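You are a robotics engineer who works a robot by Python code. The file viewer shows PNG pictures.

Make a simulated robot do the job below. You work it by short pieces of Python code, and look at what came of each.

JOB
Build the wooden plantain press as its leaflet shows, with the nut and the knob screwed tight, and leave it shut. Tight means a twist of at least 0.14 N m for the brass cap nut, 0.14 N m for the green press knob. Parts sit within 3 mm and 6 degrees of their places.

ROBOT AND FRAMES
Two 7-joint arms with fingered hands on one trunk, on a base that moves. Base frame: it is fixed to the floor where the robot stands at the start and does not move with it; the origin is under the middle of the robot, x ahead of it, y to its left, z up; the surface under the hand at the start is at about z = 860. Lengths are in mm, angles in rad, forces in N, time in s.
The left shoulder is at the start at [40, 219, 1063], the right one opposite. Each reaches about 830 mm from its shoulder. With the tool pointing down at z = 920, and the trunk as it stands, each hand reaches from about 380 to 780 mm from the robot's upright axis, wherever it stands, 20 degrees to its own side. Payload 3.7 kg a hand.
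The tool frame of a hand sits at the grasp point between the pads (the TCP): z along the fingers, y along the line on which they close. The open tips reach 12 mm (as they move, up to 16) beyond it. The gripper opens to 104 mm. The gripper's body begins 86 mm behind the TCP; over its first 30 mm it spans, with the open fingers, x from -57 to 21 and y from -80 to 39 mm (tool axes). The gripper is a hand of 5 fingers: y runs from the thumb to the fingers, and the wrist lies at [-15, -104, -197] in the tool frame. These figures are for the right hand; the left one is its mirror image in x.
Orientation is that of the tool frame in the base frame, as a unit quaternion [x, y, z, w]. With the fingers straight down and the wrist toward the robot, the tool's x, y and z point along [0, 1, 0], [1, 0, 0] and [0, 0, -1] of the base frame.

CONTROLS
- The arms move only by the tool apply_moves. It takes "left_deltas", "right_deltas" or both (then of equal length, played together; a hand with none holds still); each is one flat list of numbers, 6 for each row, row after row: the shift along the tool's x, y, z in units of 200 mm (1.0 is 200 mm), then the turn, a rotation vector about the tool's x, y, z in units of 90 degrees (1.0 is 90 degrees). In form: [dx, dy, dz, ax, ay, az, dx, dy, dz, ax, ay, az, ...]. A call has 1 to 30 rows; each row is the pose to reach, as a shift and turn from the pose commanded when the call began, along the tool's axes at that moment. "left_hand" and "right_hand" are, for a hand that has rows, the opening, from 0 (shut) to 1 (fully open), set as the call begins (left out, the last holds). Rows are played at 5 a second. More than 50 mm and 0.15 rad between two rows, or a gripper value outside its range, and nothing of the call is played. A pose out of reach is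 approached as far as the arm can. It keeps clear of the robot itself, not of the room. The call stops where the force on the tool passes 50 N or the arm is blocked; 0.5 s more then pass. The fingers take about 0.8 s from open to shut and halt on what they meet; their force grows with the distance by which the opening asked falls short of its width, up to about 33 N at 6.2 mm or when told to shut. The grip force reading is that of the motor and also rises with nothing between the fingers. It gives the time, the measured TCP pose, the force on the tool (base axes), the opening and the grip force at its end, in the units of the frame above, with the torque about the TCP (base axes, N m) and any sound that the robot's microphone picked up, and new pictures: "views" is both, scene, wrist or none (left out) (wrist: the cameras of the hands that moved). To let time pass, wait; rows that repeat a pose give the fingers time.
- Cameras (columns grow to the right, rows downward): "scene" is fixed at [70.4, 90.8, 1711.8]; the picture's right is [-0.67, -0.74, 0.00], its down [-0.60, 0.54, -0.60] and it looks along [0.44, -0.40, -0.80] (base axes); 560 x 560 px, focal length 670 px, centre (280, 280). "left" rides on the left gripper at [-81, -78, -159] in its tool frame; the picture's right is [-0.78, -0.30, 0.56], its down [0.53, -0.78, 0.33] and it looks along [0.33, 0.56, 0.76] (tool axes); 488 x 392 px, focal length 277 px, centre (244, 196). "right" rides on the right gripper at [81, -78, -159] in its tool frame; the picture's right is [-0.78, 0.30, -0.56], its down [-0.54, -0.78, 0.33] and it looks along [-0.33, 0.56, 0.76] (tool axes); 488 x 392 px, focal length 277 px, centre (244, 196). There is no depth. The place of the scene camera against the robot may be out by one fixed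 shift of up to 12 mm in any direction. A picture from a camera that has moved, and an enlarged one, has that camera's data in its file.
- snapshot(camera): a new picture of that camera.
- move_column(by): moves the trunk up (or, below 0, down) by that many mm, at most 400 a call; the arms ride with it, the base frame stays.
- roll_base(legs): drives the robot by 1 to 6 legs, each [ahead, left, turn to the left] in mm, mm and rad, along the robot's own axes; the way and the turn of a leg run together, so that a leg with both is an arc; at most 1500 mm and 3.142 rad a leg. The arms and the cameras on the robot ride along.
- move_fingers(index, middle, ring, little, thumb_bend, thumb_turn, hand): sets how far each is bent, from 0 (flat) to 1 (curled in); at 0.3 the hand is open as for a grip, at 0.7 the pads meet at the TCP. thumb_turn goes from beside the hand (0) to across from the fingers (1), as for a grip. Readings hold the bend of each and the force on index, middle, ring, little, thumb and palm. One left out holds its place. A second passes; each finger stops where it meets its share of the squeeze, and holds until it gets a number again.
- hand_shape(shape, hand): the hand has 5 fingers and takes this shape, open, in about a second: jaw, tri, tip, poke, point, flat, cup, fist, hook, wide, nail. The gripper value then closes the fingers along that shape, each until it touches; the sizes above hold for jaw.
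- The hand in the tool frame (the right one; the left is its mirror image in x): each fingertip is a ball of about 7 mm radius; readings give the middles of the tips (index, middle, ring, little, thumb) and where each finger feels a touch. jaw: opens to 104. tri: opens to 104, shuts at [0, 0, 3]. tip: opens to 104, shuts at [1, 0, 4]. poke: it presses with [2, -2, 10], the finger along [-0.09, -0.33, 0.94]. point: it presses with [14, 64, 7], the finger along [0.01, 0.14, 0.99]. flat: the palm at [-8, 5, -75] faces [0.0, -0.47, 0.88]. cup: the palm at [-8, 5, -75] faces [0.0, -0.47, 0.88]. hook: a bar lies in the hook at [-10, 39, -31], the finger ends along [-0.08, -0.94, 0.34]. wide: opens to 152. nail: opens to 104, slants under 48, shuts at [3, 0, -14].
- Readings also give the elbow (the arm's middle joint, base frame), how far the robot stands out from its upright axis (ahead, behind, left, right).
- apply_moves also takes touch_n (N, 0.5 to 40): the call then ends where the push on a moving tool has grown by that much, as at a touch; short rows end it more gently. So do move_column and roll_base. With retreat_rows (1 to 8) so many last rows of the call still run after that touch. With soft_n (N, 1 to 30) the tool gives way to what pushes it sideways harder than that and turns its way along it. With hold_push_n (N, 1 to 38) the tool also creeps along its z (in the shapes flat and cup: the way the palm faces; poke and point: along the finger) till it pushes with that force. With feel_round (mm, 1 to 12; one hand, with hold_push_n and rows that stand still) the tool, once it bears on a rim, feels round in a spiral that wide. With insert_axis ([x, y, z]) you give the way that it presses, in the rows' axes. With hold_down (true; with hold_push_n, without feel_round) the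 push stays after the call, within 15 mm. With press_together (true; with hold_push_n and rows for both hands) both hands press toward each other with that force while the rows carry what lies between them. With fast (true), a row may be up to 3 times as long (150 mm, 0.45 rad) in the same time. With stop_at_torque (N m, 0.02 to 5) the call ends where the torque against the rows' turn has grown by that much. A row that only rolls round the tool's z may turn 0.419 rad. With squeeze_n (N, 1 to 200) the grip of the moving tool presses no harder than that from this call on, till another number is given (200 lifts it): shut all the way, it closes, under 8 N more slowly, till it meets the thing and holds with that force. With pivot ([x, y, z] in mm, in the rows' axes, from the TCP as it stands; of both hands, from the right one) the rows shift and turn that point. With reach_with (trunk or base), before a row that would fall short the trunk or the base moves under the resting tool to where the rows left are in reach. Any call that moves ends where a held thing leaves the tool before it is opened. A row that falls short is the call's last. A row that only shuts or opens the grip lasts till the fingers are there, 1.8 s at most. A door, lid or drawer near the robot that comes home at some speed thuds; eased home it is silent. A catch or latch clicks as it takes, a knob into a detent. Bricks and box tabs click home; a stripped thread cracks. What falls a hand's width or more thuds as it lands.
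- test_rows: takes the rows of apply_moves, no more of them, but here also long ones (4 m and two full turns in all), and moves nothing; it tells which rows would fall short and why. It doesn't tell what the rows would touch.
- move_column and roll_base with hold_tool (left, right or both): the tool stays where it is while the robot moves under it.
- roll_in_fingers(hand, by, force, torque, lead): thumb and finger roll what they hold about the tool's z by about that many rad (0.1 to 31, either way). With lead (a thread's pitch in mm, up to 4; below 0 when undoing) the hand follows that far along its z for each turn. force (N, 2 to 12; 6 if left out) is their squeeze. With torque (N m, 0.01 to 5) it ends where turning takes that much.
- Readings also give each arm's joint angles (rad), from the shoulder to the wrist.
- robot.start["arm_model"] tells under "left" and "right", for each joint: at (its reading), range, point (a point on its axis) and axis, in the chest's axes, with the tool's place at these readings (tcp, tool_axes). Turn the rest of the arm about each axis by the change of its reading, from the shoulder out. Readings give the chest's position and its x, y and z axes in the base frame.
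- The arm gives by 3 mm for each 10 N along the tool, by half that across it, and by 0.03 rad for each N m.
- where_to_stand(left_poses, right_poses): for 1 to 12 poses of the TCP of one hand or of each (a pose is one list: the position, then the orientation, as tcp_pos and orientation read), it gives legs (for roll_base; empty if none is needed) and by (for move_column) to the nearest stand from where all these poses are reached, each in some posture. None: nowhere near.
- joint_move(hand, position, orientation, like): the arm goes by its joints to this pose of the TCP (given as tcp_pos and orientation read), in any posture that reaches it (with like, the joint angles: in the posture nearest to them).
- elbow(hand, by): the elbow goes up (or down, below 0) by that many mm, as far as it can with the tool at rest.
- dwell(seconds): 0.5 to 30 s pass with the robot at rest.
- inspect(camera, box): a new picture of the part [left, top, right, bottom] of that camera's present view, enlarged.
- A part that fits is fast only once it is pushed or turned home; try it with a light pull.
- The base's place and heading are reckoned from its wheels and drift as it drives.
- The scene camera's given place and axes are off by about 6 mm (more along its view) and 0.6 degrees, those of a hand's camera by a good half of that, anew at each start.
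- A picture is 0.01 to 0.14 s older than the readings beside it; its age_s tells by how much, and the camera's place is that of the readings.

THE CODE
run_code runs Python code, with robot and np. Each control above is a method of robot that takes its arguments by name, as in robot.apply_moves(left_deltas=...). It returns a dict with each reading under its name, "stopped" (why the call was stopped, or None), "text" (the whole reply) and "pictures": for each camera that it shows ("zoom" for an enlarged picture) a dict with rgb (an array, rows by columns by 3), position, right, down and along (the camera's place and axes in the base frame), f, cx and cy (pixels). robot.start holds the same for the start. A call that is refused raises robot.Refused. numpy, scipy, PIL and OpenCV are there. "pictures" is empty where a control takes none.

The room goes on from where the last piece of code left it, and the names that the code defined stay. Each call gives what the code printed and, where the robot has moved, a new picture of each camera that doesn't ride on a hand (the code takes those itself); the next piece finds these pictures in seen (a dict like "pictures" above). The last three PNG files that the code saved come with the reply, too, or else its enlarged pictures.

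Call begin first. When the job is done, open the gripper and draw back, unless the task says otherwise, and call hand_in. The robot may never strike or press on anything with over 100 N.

Request:
begin()

```text
The code runs in /workdir/runs/start0.
time: 0.0
left_tcp_pos: [502.4, 10.1, 1092.4]
left_orientation: [0.708, 0.707, 0.0, -0.001]
left_contact_force: [0.2, -0.6, 0.1]
left_moment: [0.04, 0.0, -0.02]
left_opening: 103.4
left_finger_force: 0.0
left_shape: jaw
left_bend: [0.3, 0.3, 0.3, 0.3, 0.3, 0.97]
left_finger forces: [0.0, 0.0, 0.1, 0.1, 0.1, 0.1]
left_fingertips: [[-6.0, 58.5, 2.9], [10.4, 59.0, 3.7], [28.6, 60.3, -0.2], [43.2, 57.7, -19.4], [0.2, -59.5, 1.0]]
left_joint angles: [1.695, 0.169, -0.948, 1.548, 0.984, -2.011, 1.079]
left_elbow: [351.3, 253.7, 1113.3]
right_tcp_pos: [398.5, -406.8, 1184.4]
right_orientation: [0.707, 0.707, 0.0, -0.001]
right_contact_force: [-0.4, 0.6, 0.3]
right_moment: [-0.02, 0.01, 0.03]
right_opening: 103.6
right_finger_force: 0.0
right_shape: jaw
right_bend: [0.3, 0.3, 0.3, 0.3, 0.3, 0.97]
right_finger forces: [0.0, 0.1, 0.0, 0.0, 0.0, 0.1]
right_fingertips: [[6.7, 57.8, 2.9], [-10.9, 59.0, 3.9], [-28.2, 59.2, 0.0], [-43.0, 56.7, -20.1], [-0.2, -58.7, 2.1]]
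right_joint angles: [1.993, 1.155, -0.925, 1.599, 1.485, -2.012, 0.393]
right_elbow: [165.2, -501.3, 1134.0]
trunk travel left (down, up): [-300.0, 171.0]
robot x, y, heading: [-1.5, 0.6, -0.001]
stands out: [578.0, 398.0, 326.0, 575.0]
chest position: [1.4, -2.3, 1062.2]
chest axes: [[1.0, 0.0, -0.0016], [0.0, 1.0, 0.0018], [0.0016, -0.0018, 1.0]]
at 0 s; pictures: scene
```

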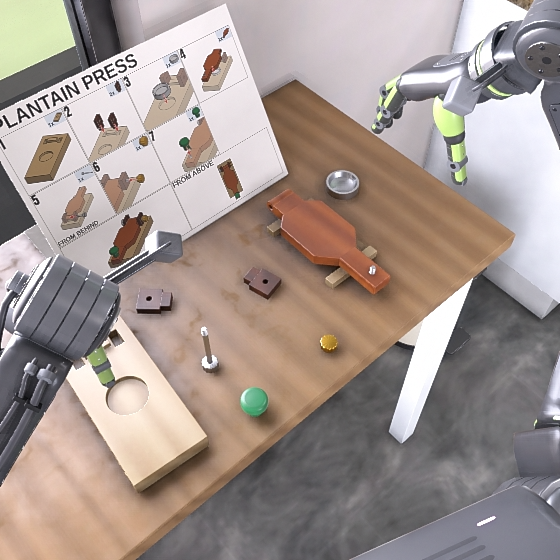

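```python
from PIL import Image
import json
print({k:v for k,v in robot.start.items() if k not in ('pictures','text')})
print(robot.start['pictures']['scene'].keys())
def save(r,name,cam='zoom'):
    im=r['pictures'][cam]['rgb']; Image.fromarray(im).save(name); print(name,im.shape)
r=robot.inspect(camera='scene',box=[0,0,300,300]); save(r,'a.png')
r=robot.inspect(camera='scene',box=[10,70,140,200]); save(r,'b.png')
r=robot.inspect(camera='scene',box=[125,10,255,140]); save(r,'c.png')
```

```text
{'stopped': None, 'time': 0.0, 'left_tcp_pos': [502.4, 10.1, 1092.4], 'left_orientation': [0.708, 0.707, 0.0, -0.001], 'left_contact_force': [0.2, -0.6, 0.1], 'left_moment': [0.04, 0.0, -0.02], 'left_opening': 103.4, 'left_finger_force': 0.0, 'left_shape': 'jaw', 'left_bend': [0.3, 0.3, 0.3, 0.3, 0.3, 0.97], 'left_finger forces': [0.0, 0.0, 0.1, 0.1, 0.1, 0.1], 'left_fingertips': [[-6.0, 58.5, 2.9], [10.4, 59.0, 3.7], [28.6, 60.3, -0.2], [43.2, 57.7, -19.4], [0.2, -59.5, 1.0]], 'left_joint angles': [1.695, 0.169, -0.948, 1.548, 0.984, -2.011, 1.079], 'left_elbow': [351.3, 253.7, 1113.3], 'right_tcp_pos': [398.5, -406.8, 1184.4], 'right_orientation': [0.707, 0.707, 0.0, -0.001], 'right_contact_force': [-0.4, 0.6, 0.3], 'right_moment': [-0.02, 0.01, 0.03], 'right_opening': 103.6, 'right_finger_force': 0.0, 'right_shape': 'jaw', 'right_bend': [0.3, 0.3, 0.3, 0.3, 0.3, 0.97], 'right_finger forces': [0.0, 0.1, 0.0, 0.0, 0.0, 0.1], 'right_fingertips': [[6.7, 57.8, 2.9], [-10.9, 59.0, 3.9], [-28.2, 59.2, 0.0], [-43.0, 56.7, -20.1], [-0.2, -58.7, 2.1]], 'right_joint angles': [1.993, 1.155, -0.925, 1.599, 1.485, -2.012, 0.393], 'right_elbow': [165.2, -501.3, 1134.0], 'trunk travel left (down, up)': [-300.0, 171.0], 'robot x, y, heading': [-1.5, 0.6, -0.001], 'stands out': [578.0, 398.0,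 326.0, 575.0], 'chest position': [1.4, -2.3, 1062.2], 'chest axes': [[1.0, 0.0, -0.0016], [0.0, 1.0, 0.0018], [0.0016, -0.0018, 1.0]], 'arm_model': {'left': {'at': [1.69506, 0.16912, -0.94789, 1.54881, 0.98419, -2.01149, 1.07914], 'range': [[-1.15192, 2.96706], [-0.40143, 2.56563], [-2.56563, 2.56563], [0.03491, 2.51327], [-2.86234, 2.86234], [-2.00713, 2.00713], [-3.00197, 3.00197]], 'point': [[38.4, 152.6, 0.4], [38.4, 221.1, 0.2], [131.4, 237.1, 12.0], [349.8, 258.6, 51.3], [377.2, 187.7, 109.7], [393.9, 29.3, 229.2], [427.1, 29.2, 185.3]], 'axis': [[0.0, -1.0, 0.0018], [-0.1255, 0.0018, 0.9921], [-0.9779, -0.1685, -0.1234], [0.1993, -0.5765, -0.7924], [-0.084, 0.7956, -0.6], [-0.7028, -0.4741, -0.5303], [-0.6031, 0.0018, 0.7977]], 'slides': [False, False, False, False, False, False, False], 'tcp': [498.7, 13.9, 32.2], 'tool_axes': [[-0.0008, 1.0, -0.0028], [1.0, 0.0008, 0.0016], [0.0016, -0.0028, -1.0]]}, 'right': {'at': [1.99352, 1.15628, -0.9252, 1.59855, 1.4844, -2.01219, 0.3927], 'range': [[-1.15192, 2.96706], [-0.40143, 2.56563], [-2.56563, 2.56563], [0.03491, 2.51327], [-2.86234, 2.86234], [-2.00713, 2.00713], [-3.00197, 3.00197]], 'point': [[38.4, -148.7, 0.9], [38.3, -217.2, 1.1], [73.3, -304.2, 17.0], [163.2, -500.9, 71.1], [209.0, -486.4, 154.0], [290.3, -417.0, 322.0], [323.5, -417.1, 278.1]], 'axis': [[0.0, -1.0, 0.0018], [0.4116, -0.0017, -0.9114], [0.3671, -0.915, 0.1675], [-0.8307, -0.2414, 0.5017], [0.4083, 0.3485, 0.8437], [0.3055, -0.9231, 0.2335], [0.6033, -0.0021, -0.7975]], 'slides': [False, False, False, False, False, False, False], 'tcp': [395.1, -402.5, 124.9], 'tool_axes': [[-0.0003, 1.0, -0.0028], [1.0, 0.0003, 0.0019], [0.0019, -0.0028, -1.0]]}}}
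dict_keys(['position', 'right', 'down', 'along', 'f', 'cx', 'cy', 'age_s', 'rgb'])
a.png (560, 560, 3)
b.png (560, 560, 3)
c.png (560, 560, 3)
at 0 s; pictures: a.png, b.png, c.png
```

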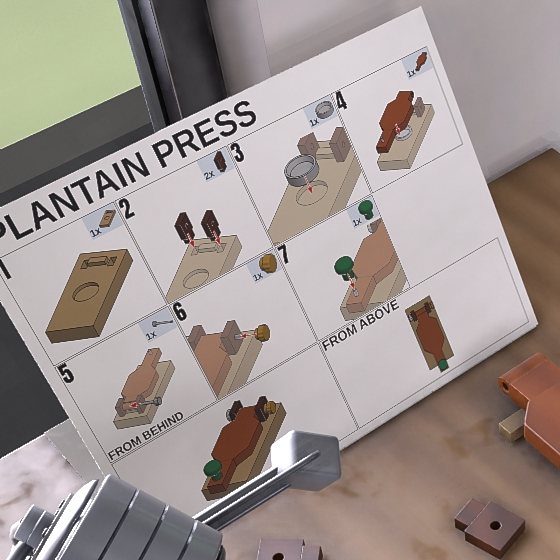

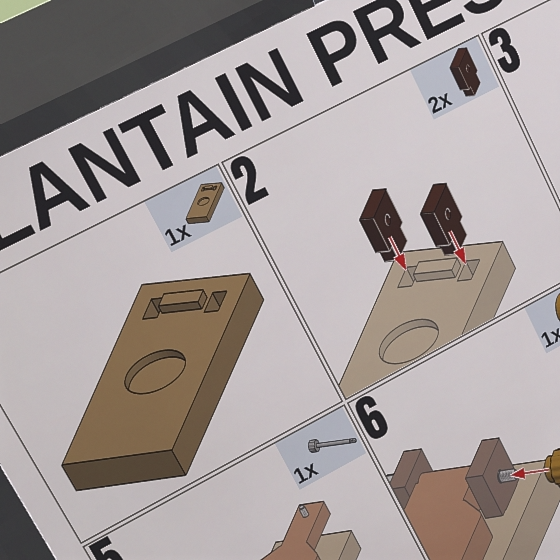

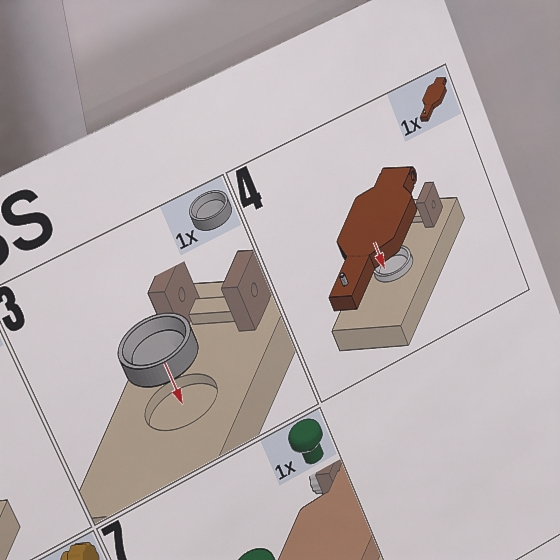

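```python
r=robot.inspect(camera='scene',box=[30,130,160,260]); save(r,'a.png')
r=robot.inspect(camera='scene',box=[150,95,270,215]); save(r,'b.png')
r=robot.inspect(camera='scene',box=[85,190,175,280]); save(r,'c.png')
```

```text
a.png (560, 560, 3)
b.png (560, 560, 3)
c.png (560, 560, 3)
at 0 s; pictures: a.png, b.png, c.png
```

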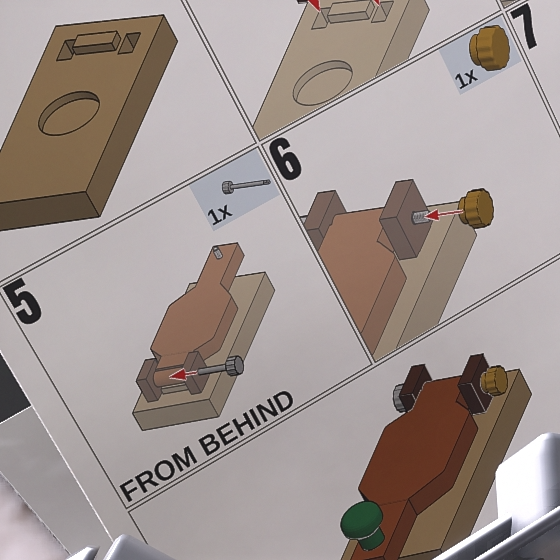

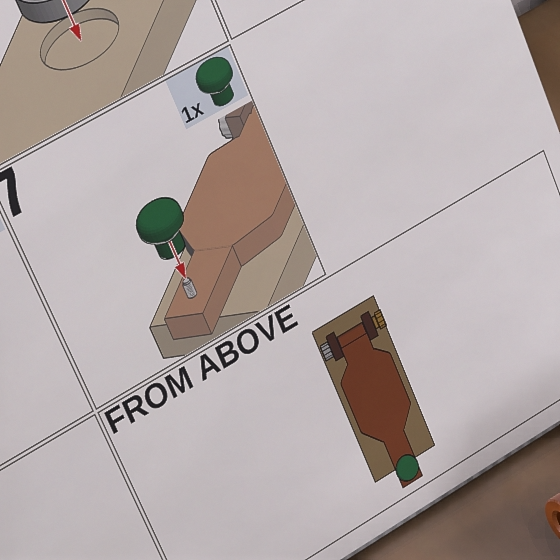

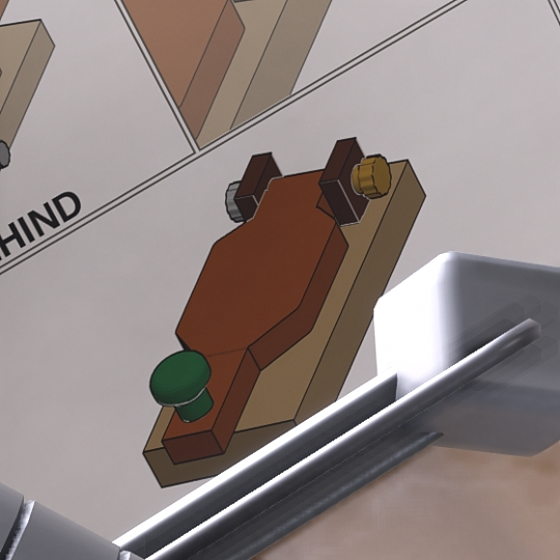

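```python
r=robot.inspect(camera='scene',box=[255,155,405,305]); save(r,'a.png')
r=robot.inspect(camera='scene',box=[120,250,300,430]); save(r,'b.png')
r=robot.inspect(camera='scene',box=[40,300,240,500]); save(r,'c.png')
```

```text
a.png (560, 560, 3)
b.png (560, 560, 3)
c.png (560, 560, 3)
at 0 s; pictures: a.png, b.png, c.png
```

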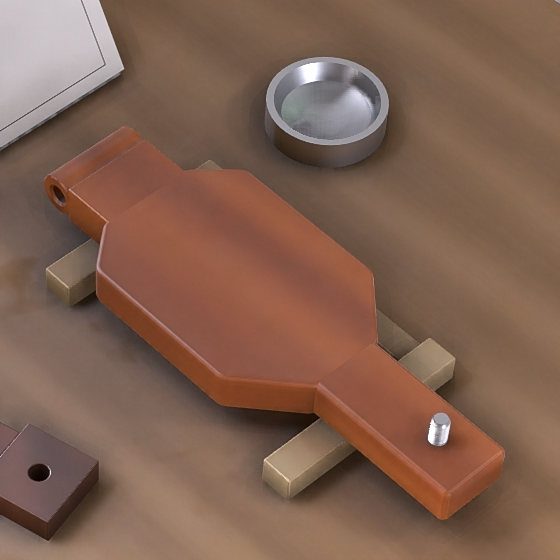

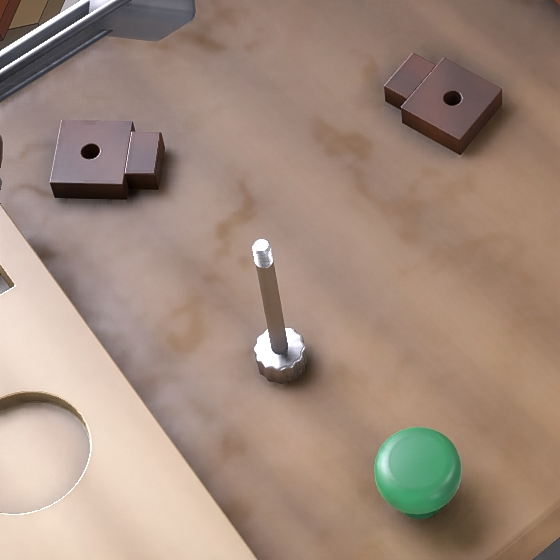

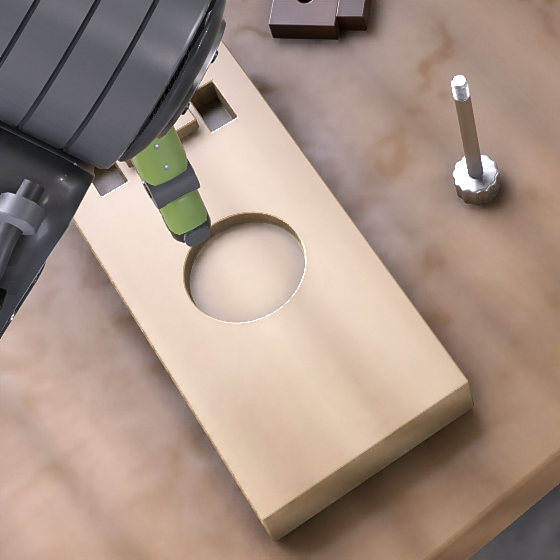

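```python
from scipy.spatial.transform import Rotation as Rot, Slerp
import cv2, pickle
np.set_printoptions(precision=2,suppress=True,linewidth=160)
S={'r':robot.start}
def upd(r):
    if 'left_tcp_pos' in r or 'right_tcp_pos' in r:
        d=dict(S['r']); d.update({k:v for k,v in r.items() if k!='pictures'}); S['r']=d
    return r
def pose(h):
    r=S['r']; return np.array(r[h+'_tcp_pos'],float), Rot.from_quat(r[h+'_orientation']).as_matrix()
def ray(P,u,v):
    d=np.array(P['along'])+np.array(P['right'])*(u-P['cx'])/P['f']+np.array(P['down'])*(v-P['cy'])/P['f']
    return np.array(P['position'],float), d/np.linalg.norm(d)
def atz(P,u,v,z):
    o,d=ray(P,u,v); return o+d*(z-o[2])/d[2]
def proj(P,X):
    X=np.asarray(X,float)-np.array(P['position']); z=X@np.array(P['along'])
    return np.stack([P['cx']+P['f']*(X@np.array(P['right']))/z, P['cy']+P['f']*(X@np.array(P['down']))/z],-1)
def tri(obs):
    A=np.zeros((3,3));b=np.zeros(3)
    for P,u,v in obs:
        o,d=ray(P,u,v); M=np.eye(3)-np.outer(d,d); A+=M; b+=M@o
    X=np.linalg.solve(A,b)
    return X,[np.round(proj(P,X)-[u,v],1).tolist() for P,u,v in obs]
def show(P,name,scale=1):
    im=Image.fromarray(P['rgb'])
    if scale!=1: im=im.resize((int(im.width*scale),int(im.height*scale)),Image.LANCZOS)
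    im.save(name)
def snap(cam,name=None,scale=1):
    r=upd(robot.snapshot(camera=cam)); P=r['pictures'][cam]
    if name: show(P,name,scale)
    return P
def zoom(cam,box,name=None,scale=1):
    r=robot.inspect(camera=cam,box=[int(round(b)) for b in box]); P=r['pictures']['zoom']
    if name: show(P,name,scale)
    return P
SC0=robot.start['pictures']['scene']
print({k:v for k,v in SC0.items() if k!='rgb'})
for n,(u,v) in dict(cup=(342,187),cheekA=(153,303),cheekB=(262,284),bolt=(210,367),knob=(255,411),nut=(329,345),basec1=(139,492),basec2=(208,447),tablec=(515,238),tablec2=(297,80),edge=(130,555),leaf=(289,175),leaf2=(105,275)).items():
    print(n,atz(SC0,u,v,860))
PL=snap('left','a.png',2); PR=snap('right','b.png',2)
print({k:v for k,v in PL.items() if k!='rgb'})
```

```text
{'position': array([  70.4,   90.8, 1711.8]), 'right': array([-0.67, -0.74,  0.  ]), 'down': array([-0.6 ,  0.54, -0.6 ]), 'along': array([ 0.44, -0.4 , -0.8 ]), 'f': 669.6, 'cx': 280.0, 'cy': 280.0, 'age_s': 0.069}
cup [ 619.83 -551.9   860.  ]
cheekA [ 639.52 -157.8   860.  ]
cheekB [ 554.17 -306.92  860.  ]
bolt [ 492.3  -153.19  860.  ]
knob [ 396.3  -156.33  860.  ]
nut [ 403.51 -306.92  860.  ]
basec1 [410.27  28.07 860.  ]
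basec2 [398.69 -75.44 860.  ]
tablec [ 344.02 -681.85  860.  ]
tablec2 [ 895.18 -699.13  860.  ]
edge [353.76  80.65 860.  ]
leaf [ 704.64 -502.52  860.  ]
leaf2 [ 735.16 -132.71  860.  ]
{'position': array([ 425. ,  -71.7, 1250.4]), 'right': array([-0.3 , -0.78, -0.56]), 'down': array([-0.78,  0.53, -0.33]), 'along': array([ 0.55,  0.33, -0.76]), 'f': 276.6, 'cx': 244.0, 'cy': 196.0, 'age_s': 0.026}
at 0 s; pictures: a.png, b.png
```

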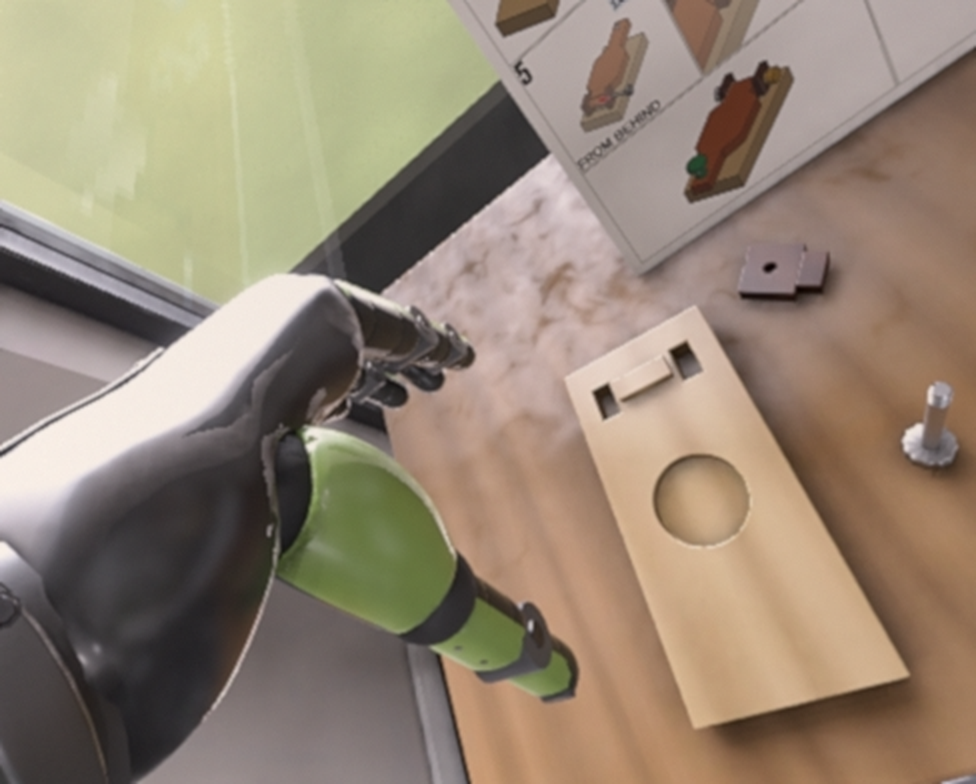

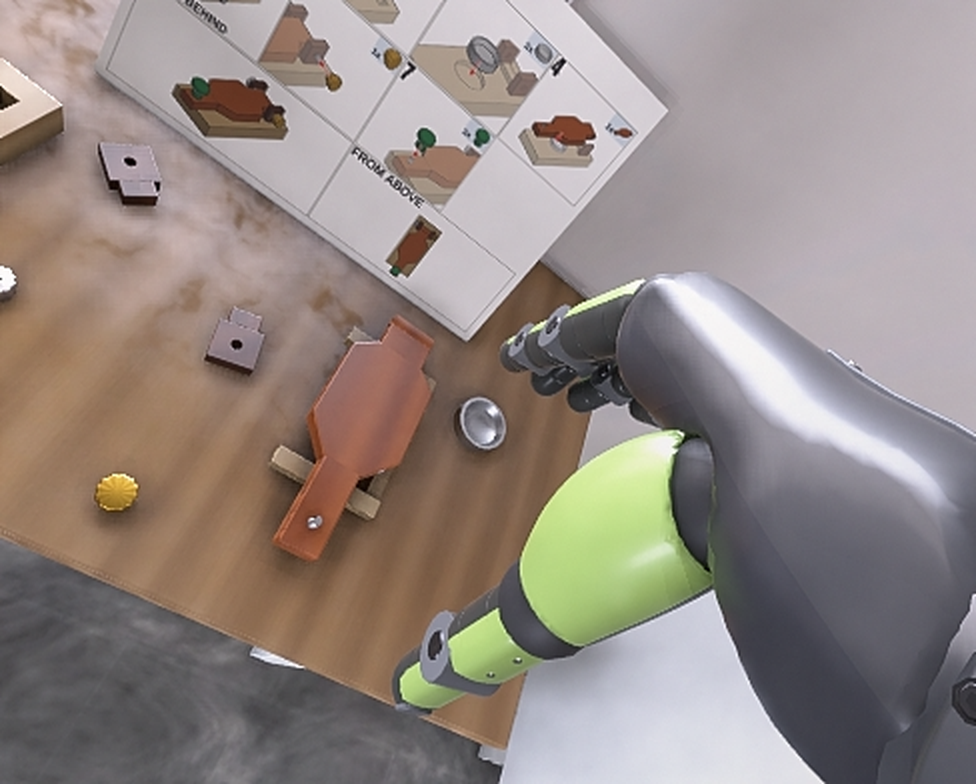

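```python
np.set_printoptions(precision=3,suppress=True,linewidth=160)
print(repr(PL['right']),PL['position'],PL['along'])
Z={}
Z['L0base']=zoom('left',[270,145,370,225],'a.png',2)
print({k:v for k,v in Z['L0base'].items() if k!='rgb'},Z['L0base']['rgb'].shape)
Z['L0ch']=zoom('left',[352,103,434,169],'b.png',2)
Z['R0ch']=zoom('right',[77,138,159,204],'c.png',2)
```

```text
array([-0.297, -0.776, -0.556]) [ 425.   -71.7 1250.4] [ 0.555  0.334 -0.762]
{'position': array([ 425. ,  -71.7, 1250.4]), 'right': array([-0.297, -0.776, -0.556]), 'down': array([-0.777,  0.535, -0.331]), 'along': array([ 0.555,  0.334, -0.762]), 'f': 1349.9, 'cx': -126.9, 'cy': 249.7, 'age_s': 0.026} (392, 488, 3)
at 0 s; pictures: a.png, b.png, c.png
```

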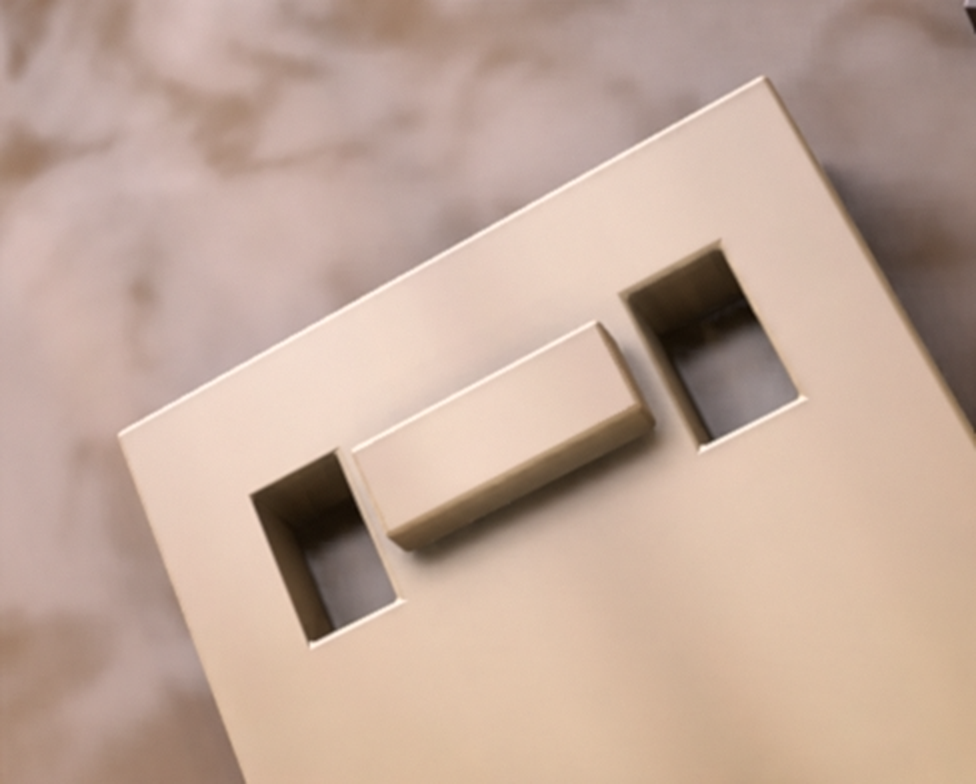

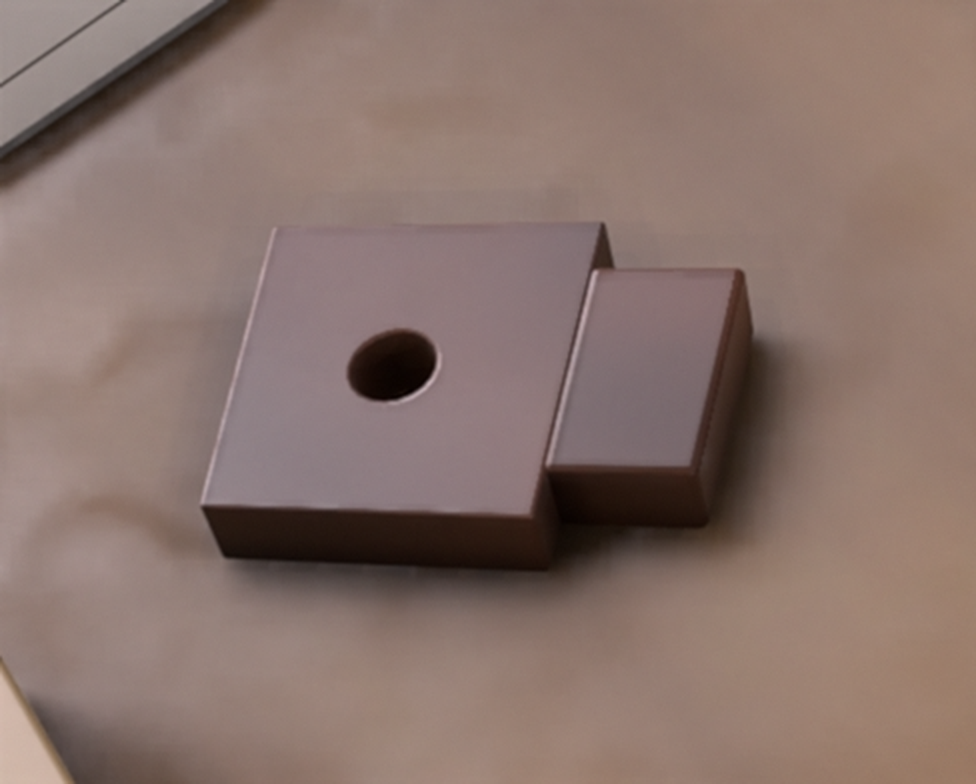

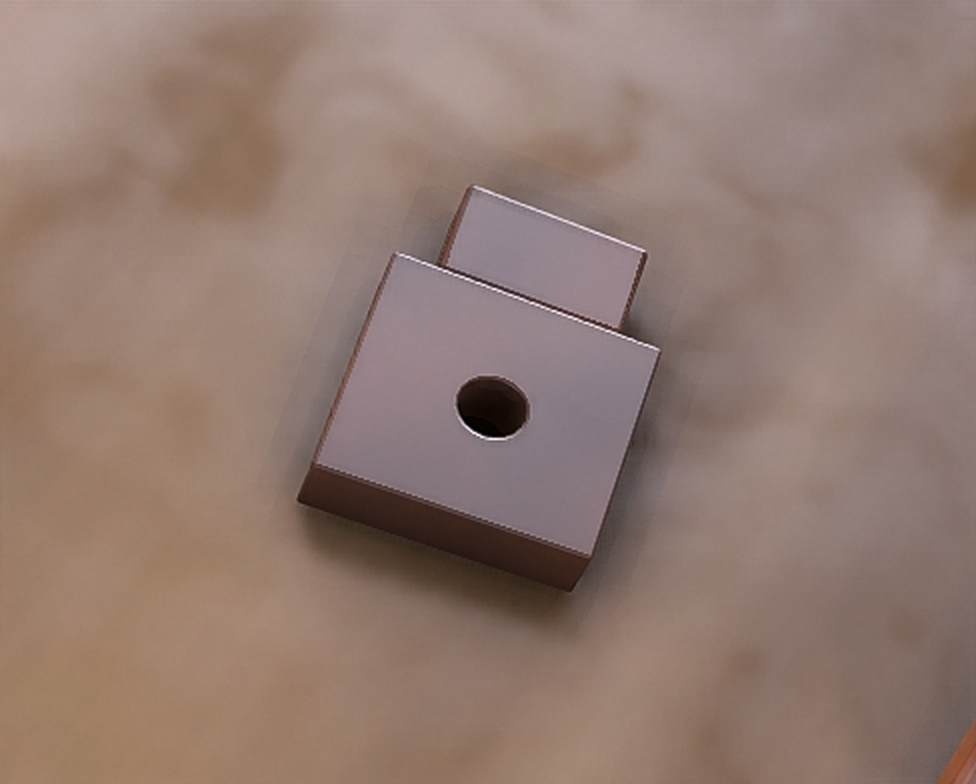

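```python
def Rx(a): return Rot.from_rotvec([np.radians(a),0,0]).as_matrix()
def Ry(a): return Rot.from_rotvec([0,np.radians(a),0]).as_matrix()
def Rz(a): return Rot.from_rotvec([0,0,np.radians(a)]).as_matrix()
RD=np.array([[0,1,0],[1,0,0],[0,0,-1.]]).T   # columns tool x,y,z
def down(yaw=0): return Rz(yaw)@RD
def rows_for(p0,R0,way,step=40,ang=0.13):
    rows=[];pp,RR=p0,R0
    for p,R in way:
        p=np.array(p,float)
        rv=Rot.from_matrix(RR.T@R).as_rotvec()
        n=max(1,int(np.ceil(max(np.linalg.norm(p-pp)/step,np.linalg.norm(rv)/ang)-1e-9)))
        for i in range(1,n+1):
            t=i/n; pi=pp+(p-pp)*t; Ri=RR@Rot.from_rotvec(rv*t).as_matrix()
            rows.append((pi,Ri))
        pp,RR=p,R
    return rows
def enc(p0,R0,rows):
    out=[]
    for pi,Ri in rows:
        out+=list(R0.T@(pi-p0)/200)+list(Rot.from_matrix(R0.T@Ri).as_rotvec()/(np.pi/2))
    return [float(x) for x in out]
def brief(r,h):
    print(h,'t=%.1f'%r['time'],'pos',r[h+'_tcp_pos'],'F',r[h+'_contact_force'],'M',r[h+'_moment'],'open',r[h+'_opening'],'ff',r[h+'_finger_force'],'stopped:',r['stopped'])
def path(h,way,step=40,ang=0.13,grip=None,hold=0,quiet=False,**kw):
    p0,R0=pose(h); rows=rows_for(p0,R0,way,step,ang); rows+= [rows[-1]]*hold
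    while rows:
        p0,R0=pose(h); ch=rows[:30]; rows=rows[30:]
        a={h+'_deltas':enc(p0,R0,ch)}
        if grip is not None: a[h+'_hand']=float(grip)
        r=upd(robot.apply_moves(**a,**kw))
        if r['stopped']: break
    if not quiet or r['stopped']:
        brief(r,h); p1,R1=pose(h)
        print('   err',np.round(p1-np.array(way[-1][0]),1),'ang',np.round(np.degrees(Rot.from_matrix(R1@way[-1][1].T).as_rotvec()),2))
    return r
def go(h,p=None,R=None,**kw):
    p0,R0=pose(h)
    return path(h,[(p0 if p is None else p,R0 if R is None else R)],**kw)
def test(h,way):
    p0,R0=pose(h)
    r=robot.test_rows(**{h+'_deltas':enc(p0,R0,[(np.array(p,float),R) for p,R in way])}); print(r['text']); return r
V=[]
def view(h,name=None,scale=2):
    P=snap(h,name,scale); p,R=pose(h); P=dict(P); P['h']=h;P['tp']=p;P['tR']=R; V.append(P); return P
view('left');view('right')
test('right',[([450,-350,1100],down(0)),([480,-250,1050],down(20)),([450,-250,1050],down(-20))])
test('left',[([480,150,1092],down(0)),([480,100,1050],down(-20)),([480,100,1050],down(20))])
r=go('left',[480,150,1100],down(0))
print(r['text'])
```

```text
every row is in reach
right fingertips at the last pose, as now bent (base frame): [[506.0, -263.0, 1048.0], [501.0, -280.0, 1047.0], [495.0, -296.0, 1051.0], [488.0, -309.0, 1070.0], [394.0, -229.0, 1049.0]]
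every row is in reach
left fingertips at the last pose, as now bent (base frame): [[535.0, 115.0, 1048.0], [530.0, 131.0, 1047.0], [525.0, 148.0, 1051.0], [517.0, 161.0, 1070.0], [423.0, 80.0, 1049.0]]
left t=1.3 pos [477.5, 153.1, 1100.7] F [-0.1, -0.2, -0.3] M [-0.02, 0.01, 0.01] open 103.4 ff 0.0 stopped: None
   err [-2.5  3.1  0.7] ang [-0.08  0.08 -0.08]
time: 1.3
left_tcp_pos: [477.5, 153.1, 1100.7]
left_orientation: [0.708, 0.707, -0.001, 0.0]
left_contact_force: [-0.1, -0.2, -0.3]
left_moment: [-0.02, 0.01, 0.01]
left_opening: 103.4
left_finger_force: 0.0
left_shape: jaw
left_bend: [0.3, 0.3, 0.3, 0.3, 0.3, 0.97]
left_finger forces: [0.1, 0.0, 0.0, 0.0, 0.0, 0.1]
left_fingertips: [[-6.0, 58.5, 2.9], [10.4, 59.0, 3.7], [28.6, 60.3, -0.2], [43.2, 57.7, -19.4], [0.2, -59.5, 1.0]]
left_joint angles: [1.89, 0.688, -1.183, 1.808, 1.363, -1.796, 1.049]
left_elbow: [279.0, 407.4, 1151.4]
right_tcp_pos: [399.6, -407.4, 1184.1]
right_orientation: [0.707, 0.707, 0.0, -0.001]
right_contact_force: [0.8, 0.1, 0.3]
right_moment: [-0.03, -0.02, 0.0]
right_opening: 103.6
right_finger_force: 0.0
right_shape: jaw
right_bend: [0.3, 0.3, 0.3, 0.3, 0.3, 0.97]
right_finger forces: [0.1, 0.0, 0.1, 0.0, 0.0, 0.0]
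right_fingertips: [[6.7, 57.8, 2.9], [-10.9, 59.0, 3.9], [-28.2, 59.2, 0.0], [-43.0, 56.7, -20.1], [-0.2, -58.7, 2.1]]
right_joint angles: [1.986, 1.162, -0.925, 1.602, 1.487, -2.005, 0.393]
right_elbow: [163.6, -505.5, 1133.1]
left joints allow a turn about the tool's z of: [2.269, -1.92]
trunk travel left (down, up): [-300.0, 171.0]
robot x, y, heading: [-1.5, 0.6, -0.001]
stands out: [554.0, 398.0, 479.0, 574.0]
chest position: [1.0, -0.0, 1064.4]
chest axes: [[1.0, -0.0001, -0.001], [0.0001, 1.0, 0.0004], [0.001, -0.0004, 1.0]]
at 1 s; pictures: scene
```

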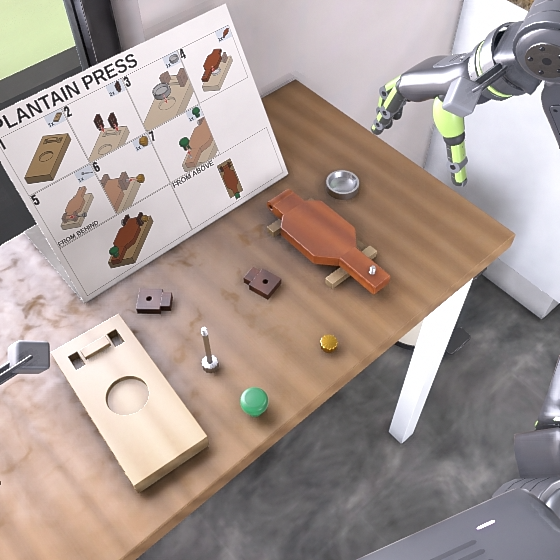

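```python
SC1=seen['scene']; print(SC1['position'])
go('left',[480,150,1100],down(0)); view('left')
poses=[([450,-380,1100],down(0)),([480,-300,1060],down(-30)),([470,-260,1060],down(20)),([480,-230,1060],Rx(15)@down(45)),([520,-300,1100],Ry(-20)@down(0)),([450,-450,1060],Rx(-15)@Ry(-10)@down(-20))]
test('right',poses)
```

```text
[  70.4   90.8 1711.8]
left t=2.7 pos [479.6, 151.4, 1101.3] F [0.1, 0.6, 0.3] M [0.03, 0.0, -0.01] open 103.4 ff 0.0 stopped: None
   err [-0.4  1.4  1.3] ang [0. 0. 0.]
every row is in reach
right fingertips at the last pose, as now bent (base frame): [[506.0, -461.0, 1072.0], [501.0, -477.0, 1074.0], [495.0, -492.0, 1081.0], [485.0, -500.0, 1102.0], [395.0, -433.0, 1045.0]]
at 3 s; pictures: scene
```

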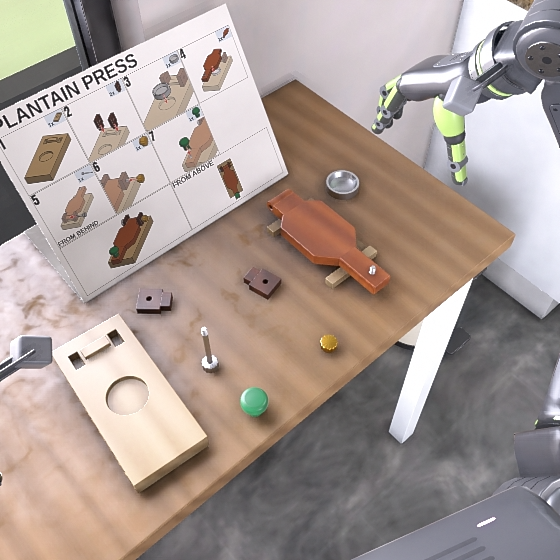

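```python
ims=[]
for p,R in poses:
    go('right',p,R); upd(robot.dwell(seconds=0.5)); P=view('right'); ims.append(P['rgb']); print(P['tp'], S['r']['chest position'])
def mosaic(ims,name,nc=3):
    h,w=ims[0].shape[:2]; nr=(len(ims)+nc-1)//nc; M=np.zeros((nr*h,nc*w,3),np.uint8)
    for i,m in enumerate(ims): M[i//nc*h:i//nc*h+m.shape[0],i%nc*w:i%nc*w+m.shape[1]]=m
    Image.fromarray(M).save(name)
mosaic(ims,'a.png')
for P in V:
    print(P['h'],P['tR'].T@(P['position']-P['tp']),P['tR'].T@P['along'],P['tR'].T@P['right'])
```

```text
right t=4.5 pos [451.3, -379.2, 1100.8] F [0.0, 0.1, 0.8] M [-0.02, 0.01, -0.01] open 103.8 ff 0.0 stopped: None
   err [1.3 0.8 0.8] ang [0.08 0.08 0.  ]
[ 451.  -379.4 1100.9] [1.1, -1.2, 1060.3]
right t=6.6 pos [480.5, -299.1, 1062.9] F [-0.3, 0.6, -0.2] M [0.0, 0.02, -0.02] open 103.8 ff 0.0 stopped: None
   err [0.5 0.9 2.9] ang [-0.34 -0.33 -0.16]
[ 480.6 -299.1 1062.9] [1.5, -0.7, 1060.8]
right t=9.4 pos [468.3, -260.0, 1057.7] F [0.8, -0.2, -0.6] M [-0.01, -0.01, 0.04] open 103.8 ff 0.1 stopped: None
   err [-1.7  0.  -2.3] ang [-0.07 -0.09 -0.05]
[ 468.3 -260.1 1057.7] [0.7, -1.0, 1061.1]
right t=11.1 pos [480.9, -230.9, 1059.2] F [0.1, 0.2, -0.3] M [-0.04, 0.0, 0.02] open 103.8 ff 0.0 stopped: None
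   err [ 0.9 -0.9 -0.8] ang [ 0.16 -0.08  0.14]
[ 480.5 -231.2 1059.1] [0.8, -1.1, 1061.1]
right t=13.4 pos [519.5, -299.8, 1101.8] F [0.3, 0.2, 0.7] M [-0.01, -0.03, 0.0] open 103.8 ff 0.2 stopped: None
   err [-0.5  0.2  1.8] ang [ 0.24 -0.28  0.04]
[ 519.2 -299.9 1101.5] [2.5, -0.2, 1066.2]
right t=15.9 pos [448.3, -448.4, 1060.2] F [0.0, 0.8, -0.7] M [0.01, 0.0, 0.02] open 103.8 ff 0.0 stopped: None
   err [-1.7  1.6  0.2] ang [ 0.19  0.14 -0.11]
[ 448.3 -448.3 1060.4] [0.8, -0.2, 1065.7]
left [ -81.686  -77.508 -158.006] [0.334 0.555 0.762] [-0.778 -0.295  0.555]
right [  81.024  -77.724 -158.376] [-0.335  0.554  0.762] [-0.776  0.296 -0.557]
left [ -83.   -76.6 -157.3] [0.335 0.555 0.762] [-0.777 -0.295  0.556]
right [  80.326  -77.526 -159.677] [-0.335  0.556  0.761] [-0.776  0.296 -0.557]
right [  81.494  -77.218 -157.349] [-0.333  0.556  0.762] [-0.777  0.296 -0.556]
right [  82.084  -78.716 -158.3  ] [-0.336  0.556  0.76 ] [-0.775  0.295 -0.558]
right [  83.08   -78.24  -158.606] [-0.335  0.556  0.761] [-0.775  0.297 -0.558]
right [  80.945  -77.511 -158.421] [-0.335  0.556  0.761] [-0.776  0.295 -0.557]
right [  81.956  -78.924 -159.083] [-0.335  0.557  0.76 ] [-0.774  0.298 -0.559]
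at 16 s; pictures: scene, a.png
```

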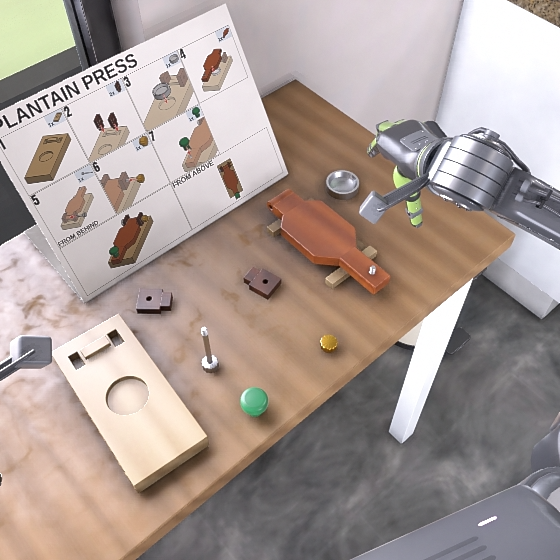

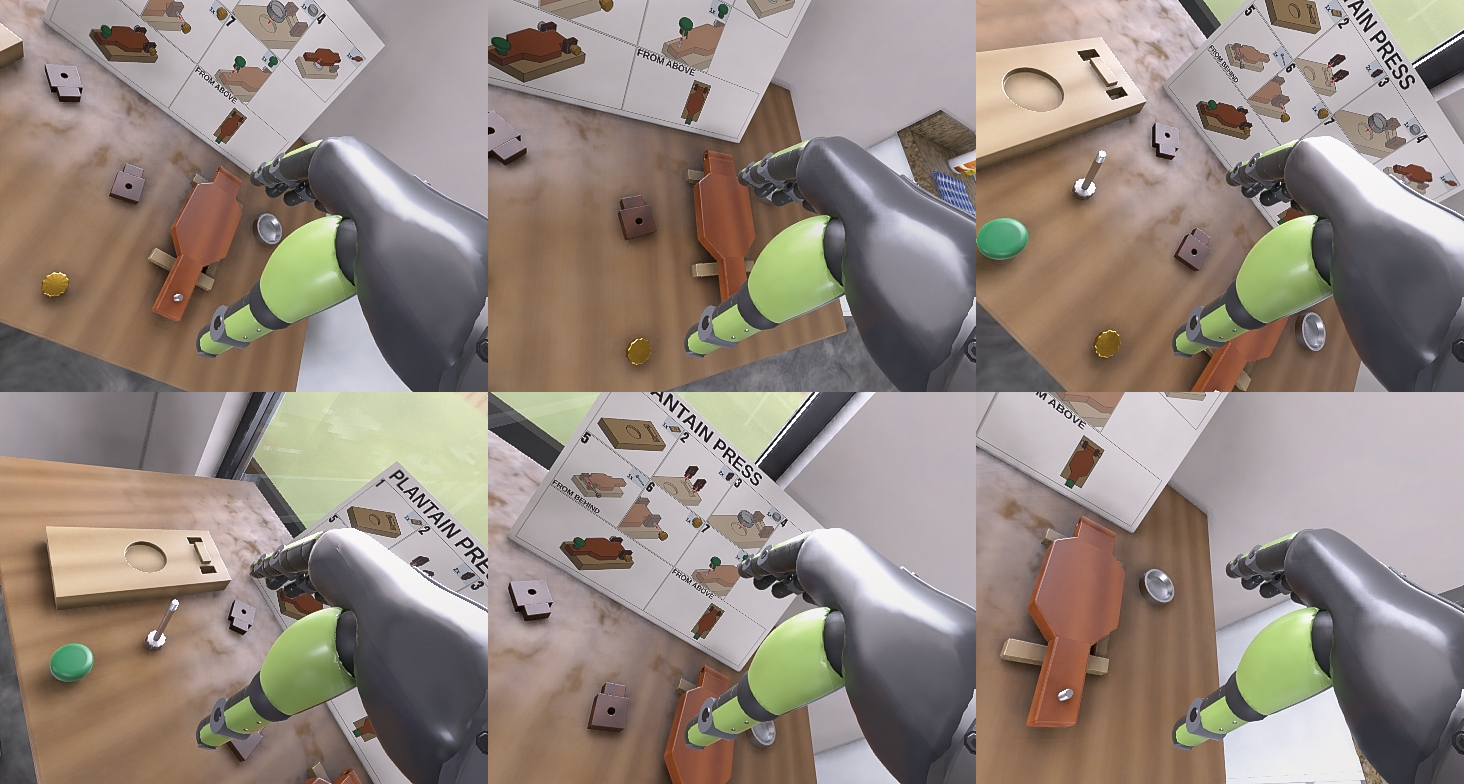

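```python
go('right',[420,-480,1120],down(0))
posesL=[([480,60,1060],down(0)),([470,0,1060],down(-30)),([500,-40,1070],Ry(-15)@down(-20)),([480,40,1040],Rx(-15)@down(-50)),([520,30,1060],Rx(-10)@down(15)),([450,-60,1080],Rx(-10)@Ry(-10)@down(-40))]
test('left',posesL)
ims=[]
for p,R in posesL:
    go('left',p,R); upd(robot.dwell(seconds=0.5)); P=view('left'); ims.append(P['rgb']); print(P['tp'], S['r']['chest position'])
mosaic(ims,'a.png')
```

```text
right t=17.9 pos [420.9, -479.1, 1119.8] F [-0.2, 0.2, -0.6] M [-0.02, -0.02, 0.01] open 103.8 ff 0.1 stopped: None
   err [ 0.9  0.9 -0.2] ang [-0.08  0.24  0.  ]
every row is in reach
left fingertips at the last pose, as now bent (base frame): [[493.0, -104.0, 1090.0], [505.0, -91.0, 1089.0], [515.0, -78.0, 1093.0], [519.0, -61.0, 1110.0], [408.0, -28.0, 1062.0]]
left t=18.9 pos [481.9, 56.1, 1056.2] F [-0.2, 0.7, 0.2] M [0.02, 0.0, -0.02] open 104.0 ff 0.1 stopped: None
   err [ 1.9 -3.9 -3.8] ang [ 0.08 -0.08  0.  ]
[ 481.8   56.6 1056.3] [1.5, -2.1, 1063.1]
left t=20.8 pos [470.0, 0.2, 1061.1] F [-0.5, -0.1, 0.3] M [0.0, -0.02, 0.01] open 104.0 ff 0.0 stopped: None
   err [0.  0.2 1.1] ang [-0.2  -0.11  0.26]
[ 470.     0.1 1061.1] [1.5, -2.2, 1063.1]
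left t=22.3 pos [499.5, -39.4, 1071.2] F [-0.5, 0.5, 0.4] M [0.01, 0.01, -0.03] open 104.0 ff 0.0 stopped: None
   err [-0.5  0.6  1.2] ang [ 0.31  0.19 -0.24]
[ 499.2  -39.9 1071.1] [1.0, -2.2, 1060.5]
left t=24.2 pos [480.7, 41.1, 1042.8] F [0.6, 0.5, -0.2] M [0.02, 0.02, -0.01] open 104.0 ff 0.1 stopped: None
   err [0.7 1.1 2.8] ang [ 0.   -0.49 -0.32]
[ 480.2   41.3 1042.7] [1.4, -1.4, 1059.8]
left t=26.9 pos [520.1, 27.5, 1058.7] F [-0.2, -0.2, -0.6] M [-0.01, -0.02, -0.01] open 104.0 ff 0.0 stopped: None
   err [ 0.1 -2.5 -1.3] ang [0.25 0.15 0.49]
[ 520.5   27.6 1058.2] [1.1, -2.9, 1063.2]
left t=29.4 pos [449.0, -59.2, 1078.9] F [-1.1, 0.0, -0.1] M [-0.01, 0.03, -0.02] open 104.0 ff 0.0 stopped: None
   err [-1.   0.8 -1.1] ang [-0.04  0.2  -0.3 ]
[ 450.2  -59.  1080.3] [0.9, -1.5, 1062.8]
at 30 s; pictures: scene, a.png
```

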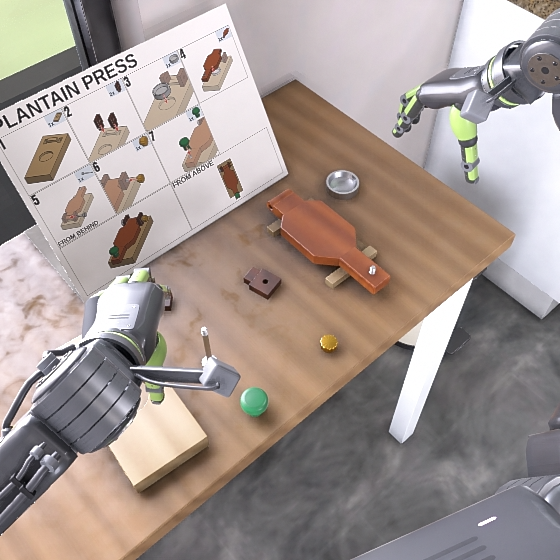

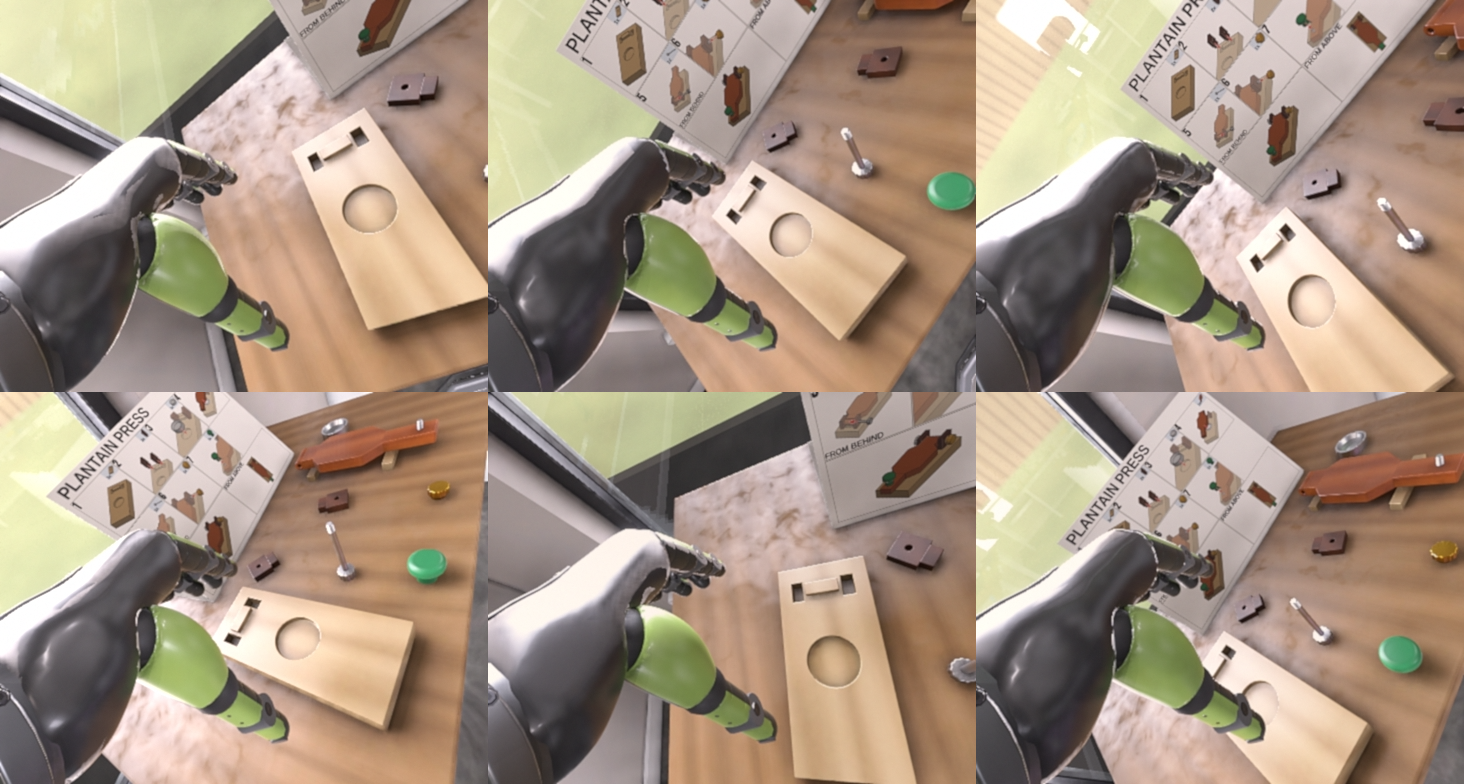

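```python
from scipy.optimize import least_squares
from scipy.sparse import lil_matrix
SC1=dict(SC1); SC1['h']='scene'
views=V+[SC1]
sift=cv2.SIFT_create(contrastThreshold=0.015)
def handmask(h):
    m=np.full((392,488),255,np.uint8)
    poly=np.array([[488,190],[420,160],[350,128],[300,135],[240,165],[245,205],[270,230],[185,335],[195,365],[260,355],[350,310],[410,392],[488,392]])
    if h=='left': poly=poly*[-1,1]+[488,0]
    cv2.fillPoly(m,[poly.astype(np.int32)],0); return m
feats=[]
for P in views:
    g=cv2.cvtColor(P['rgb'],cv2.COLOR_RGB2GRAY); g2=cv2.resize(g,None,fx=2,fy=2,interpolation=cv2.INTER_CUBIC)
    m=None if P['h']=='scene' else cv2.resize(handmask(P['h']),None,fx=2,fy=2,interpolation=cv2.INTER_NEAREST)
    k,d=sift.detectAndCompute(g2,m)
    pts=(np.array([q.pt for q in k])-0.25+0.5)/2   # continuous pixel coords (corner origin)
    d=np.sqrt(d/d.sum(1,keepdims=True)); feats.append((pts,d.astype(np.float32)))
print([len(f[0]) for f in feats])
par={}
def find(a):
    while par.setdefault(a,a)!=a: a=par[a]
    return a
bf=cv2.BFMatcher()
nm=0
for i in range(len(views)):
    for j in range(i+1,len(views)):
        if np.linalg.norm(views[i]['position']-views[j]['position'])<20: continue
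        for a,b in bf.knnMatch(feats[i][1],feats[j][1],k=2):
            if a.distance<0.75*b.distance:
                X,res=tri([(views[i],*feats[i][0][a.queryIdx]),(views[j],*feats[j][0][a.trainIdx])])
                if np.abs(res).max()<6 and 845<X[2]<1150 and 330<X[0]<900:
                    par[find((i,a.queryIdx))]=find((j,a.trainIdx)); nm+=1
tr={}
for a in list(par): tr.setdefault(find(a),[]).append(a)
tracks=[]
for t in tr.values():
    if len(t)>=3 and len(set(a[0] for a in t))==len(t):
        X,res=tri([(views[i],*feats[i][0][k]) for i,k in t])
        if np.abs(res).max()<8: tracks.append((X,[(i,*feats[i][0][k]) for i,k in t]))
print(nm,len(tracks),np.bincount([o[0] for t in tracks for o in t[1]]))
```

```text
[736, 2294, 645, 2426, 2591, 3009, 2189, 2883, 1356, 638, 991, 1291, 1123, 857, 1055, 6565]
8339 1017 [223 311 122 293 146 379 195 415  76 185 265 382 259 201 260 478]
at 30 s; pictures: none, as the robot has not moved
```

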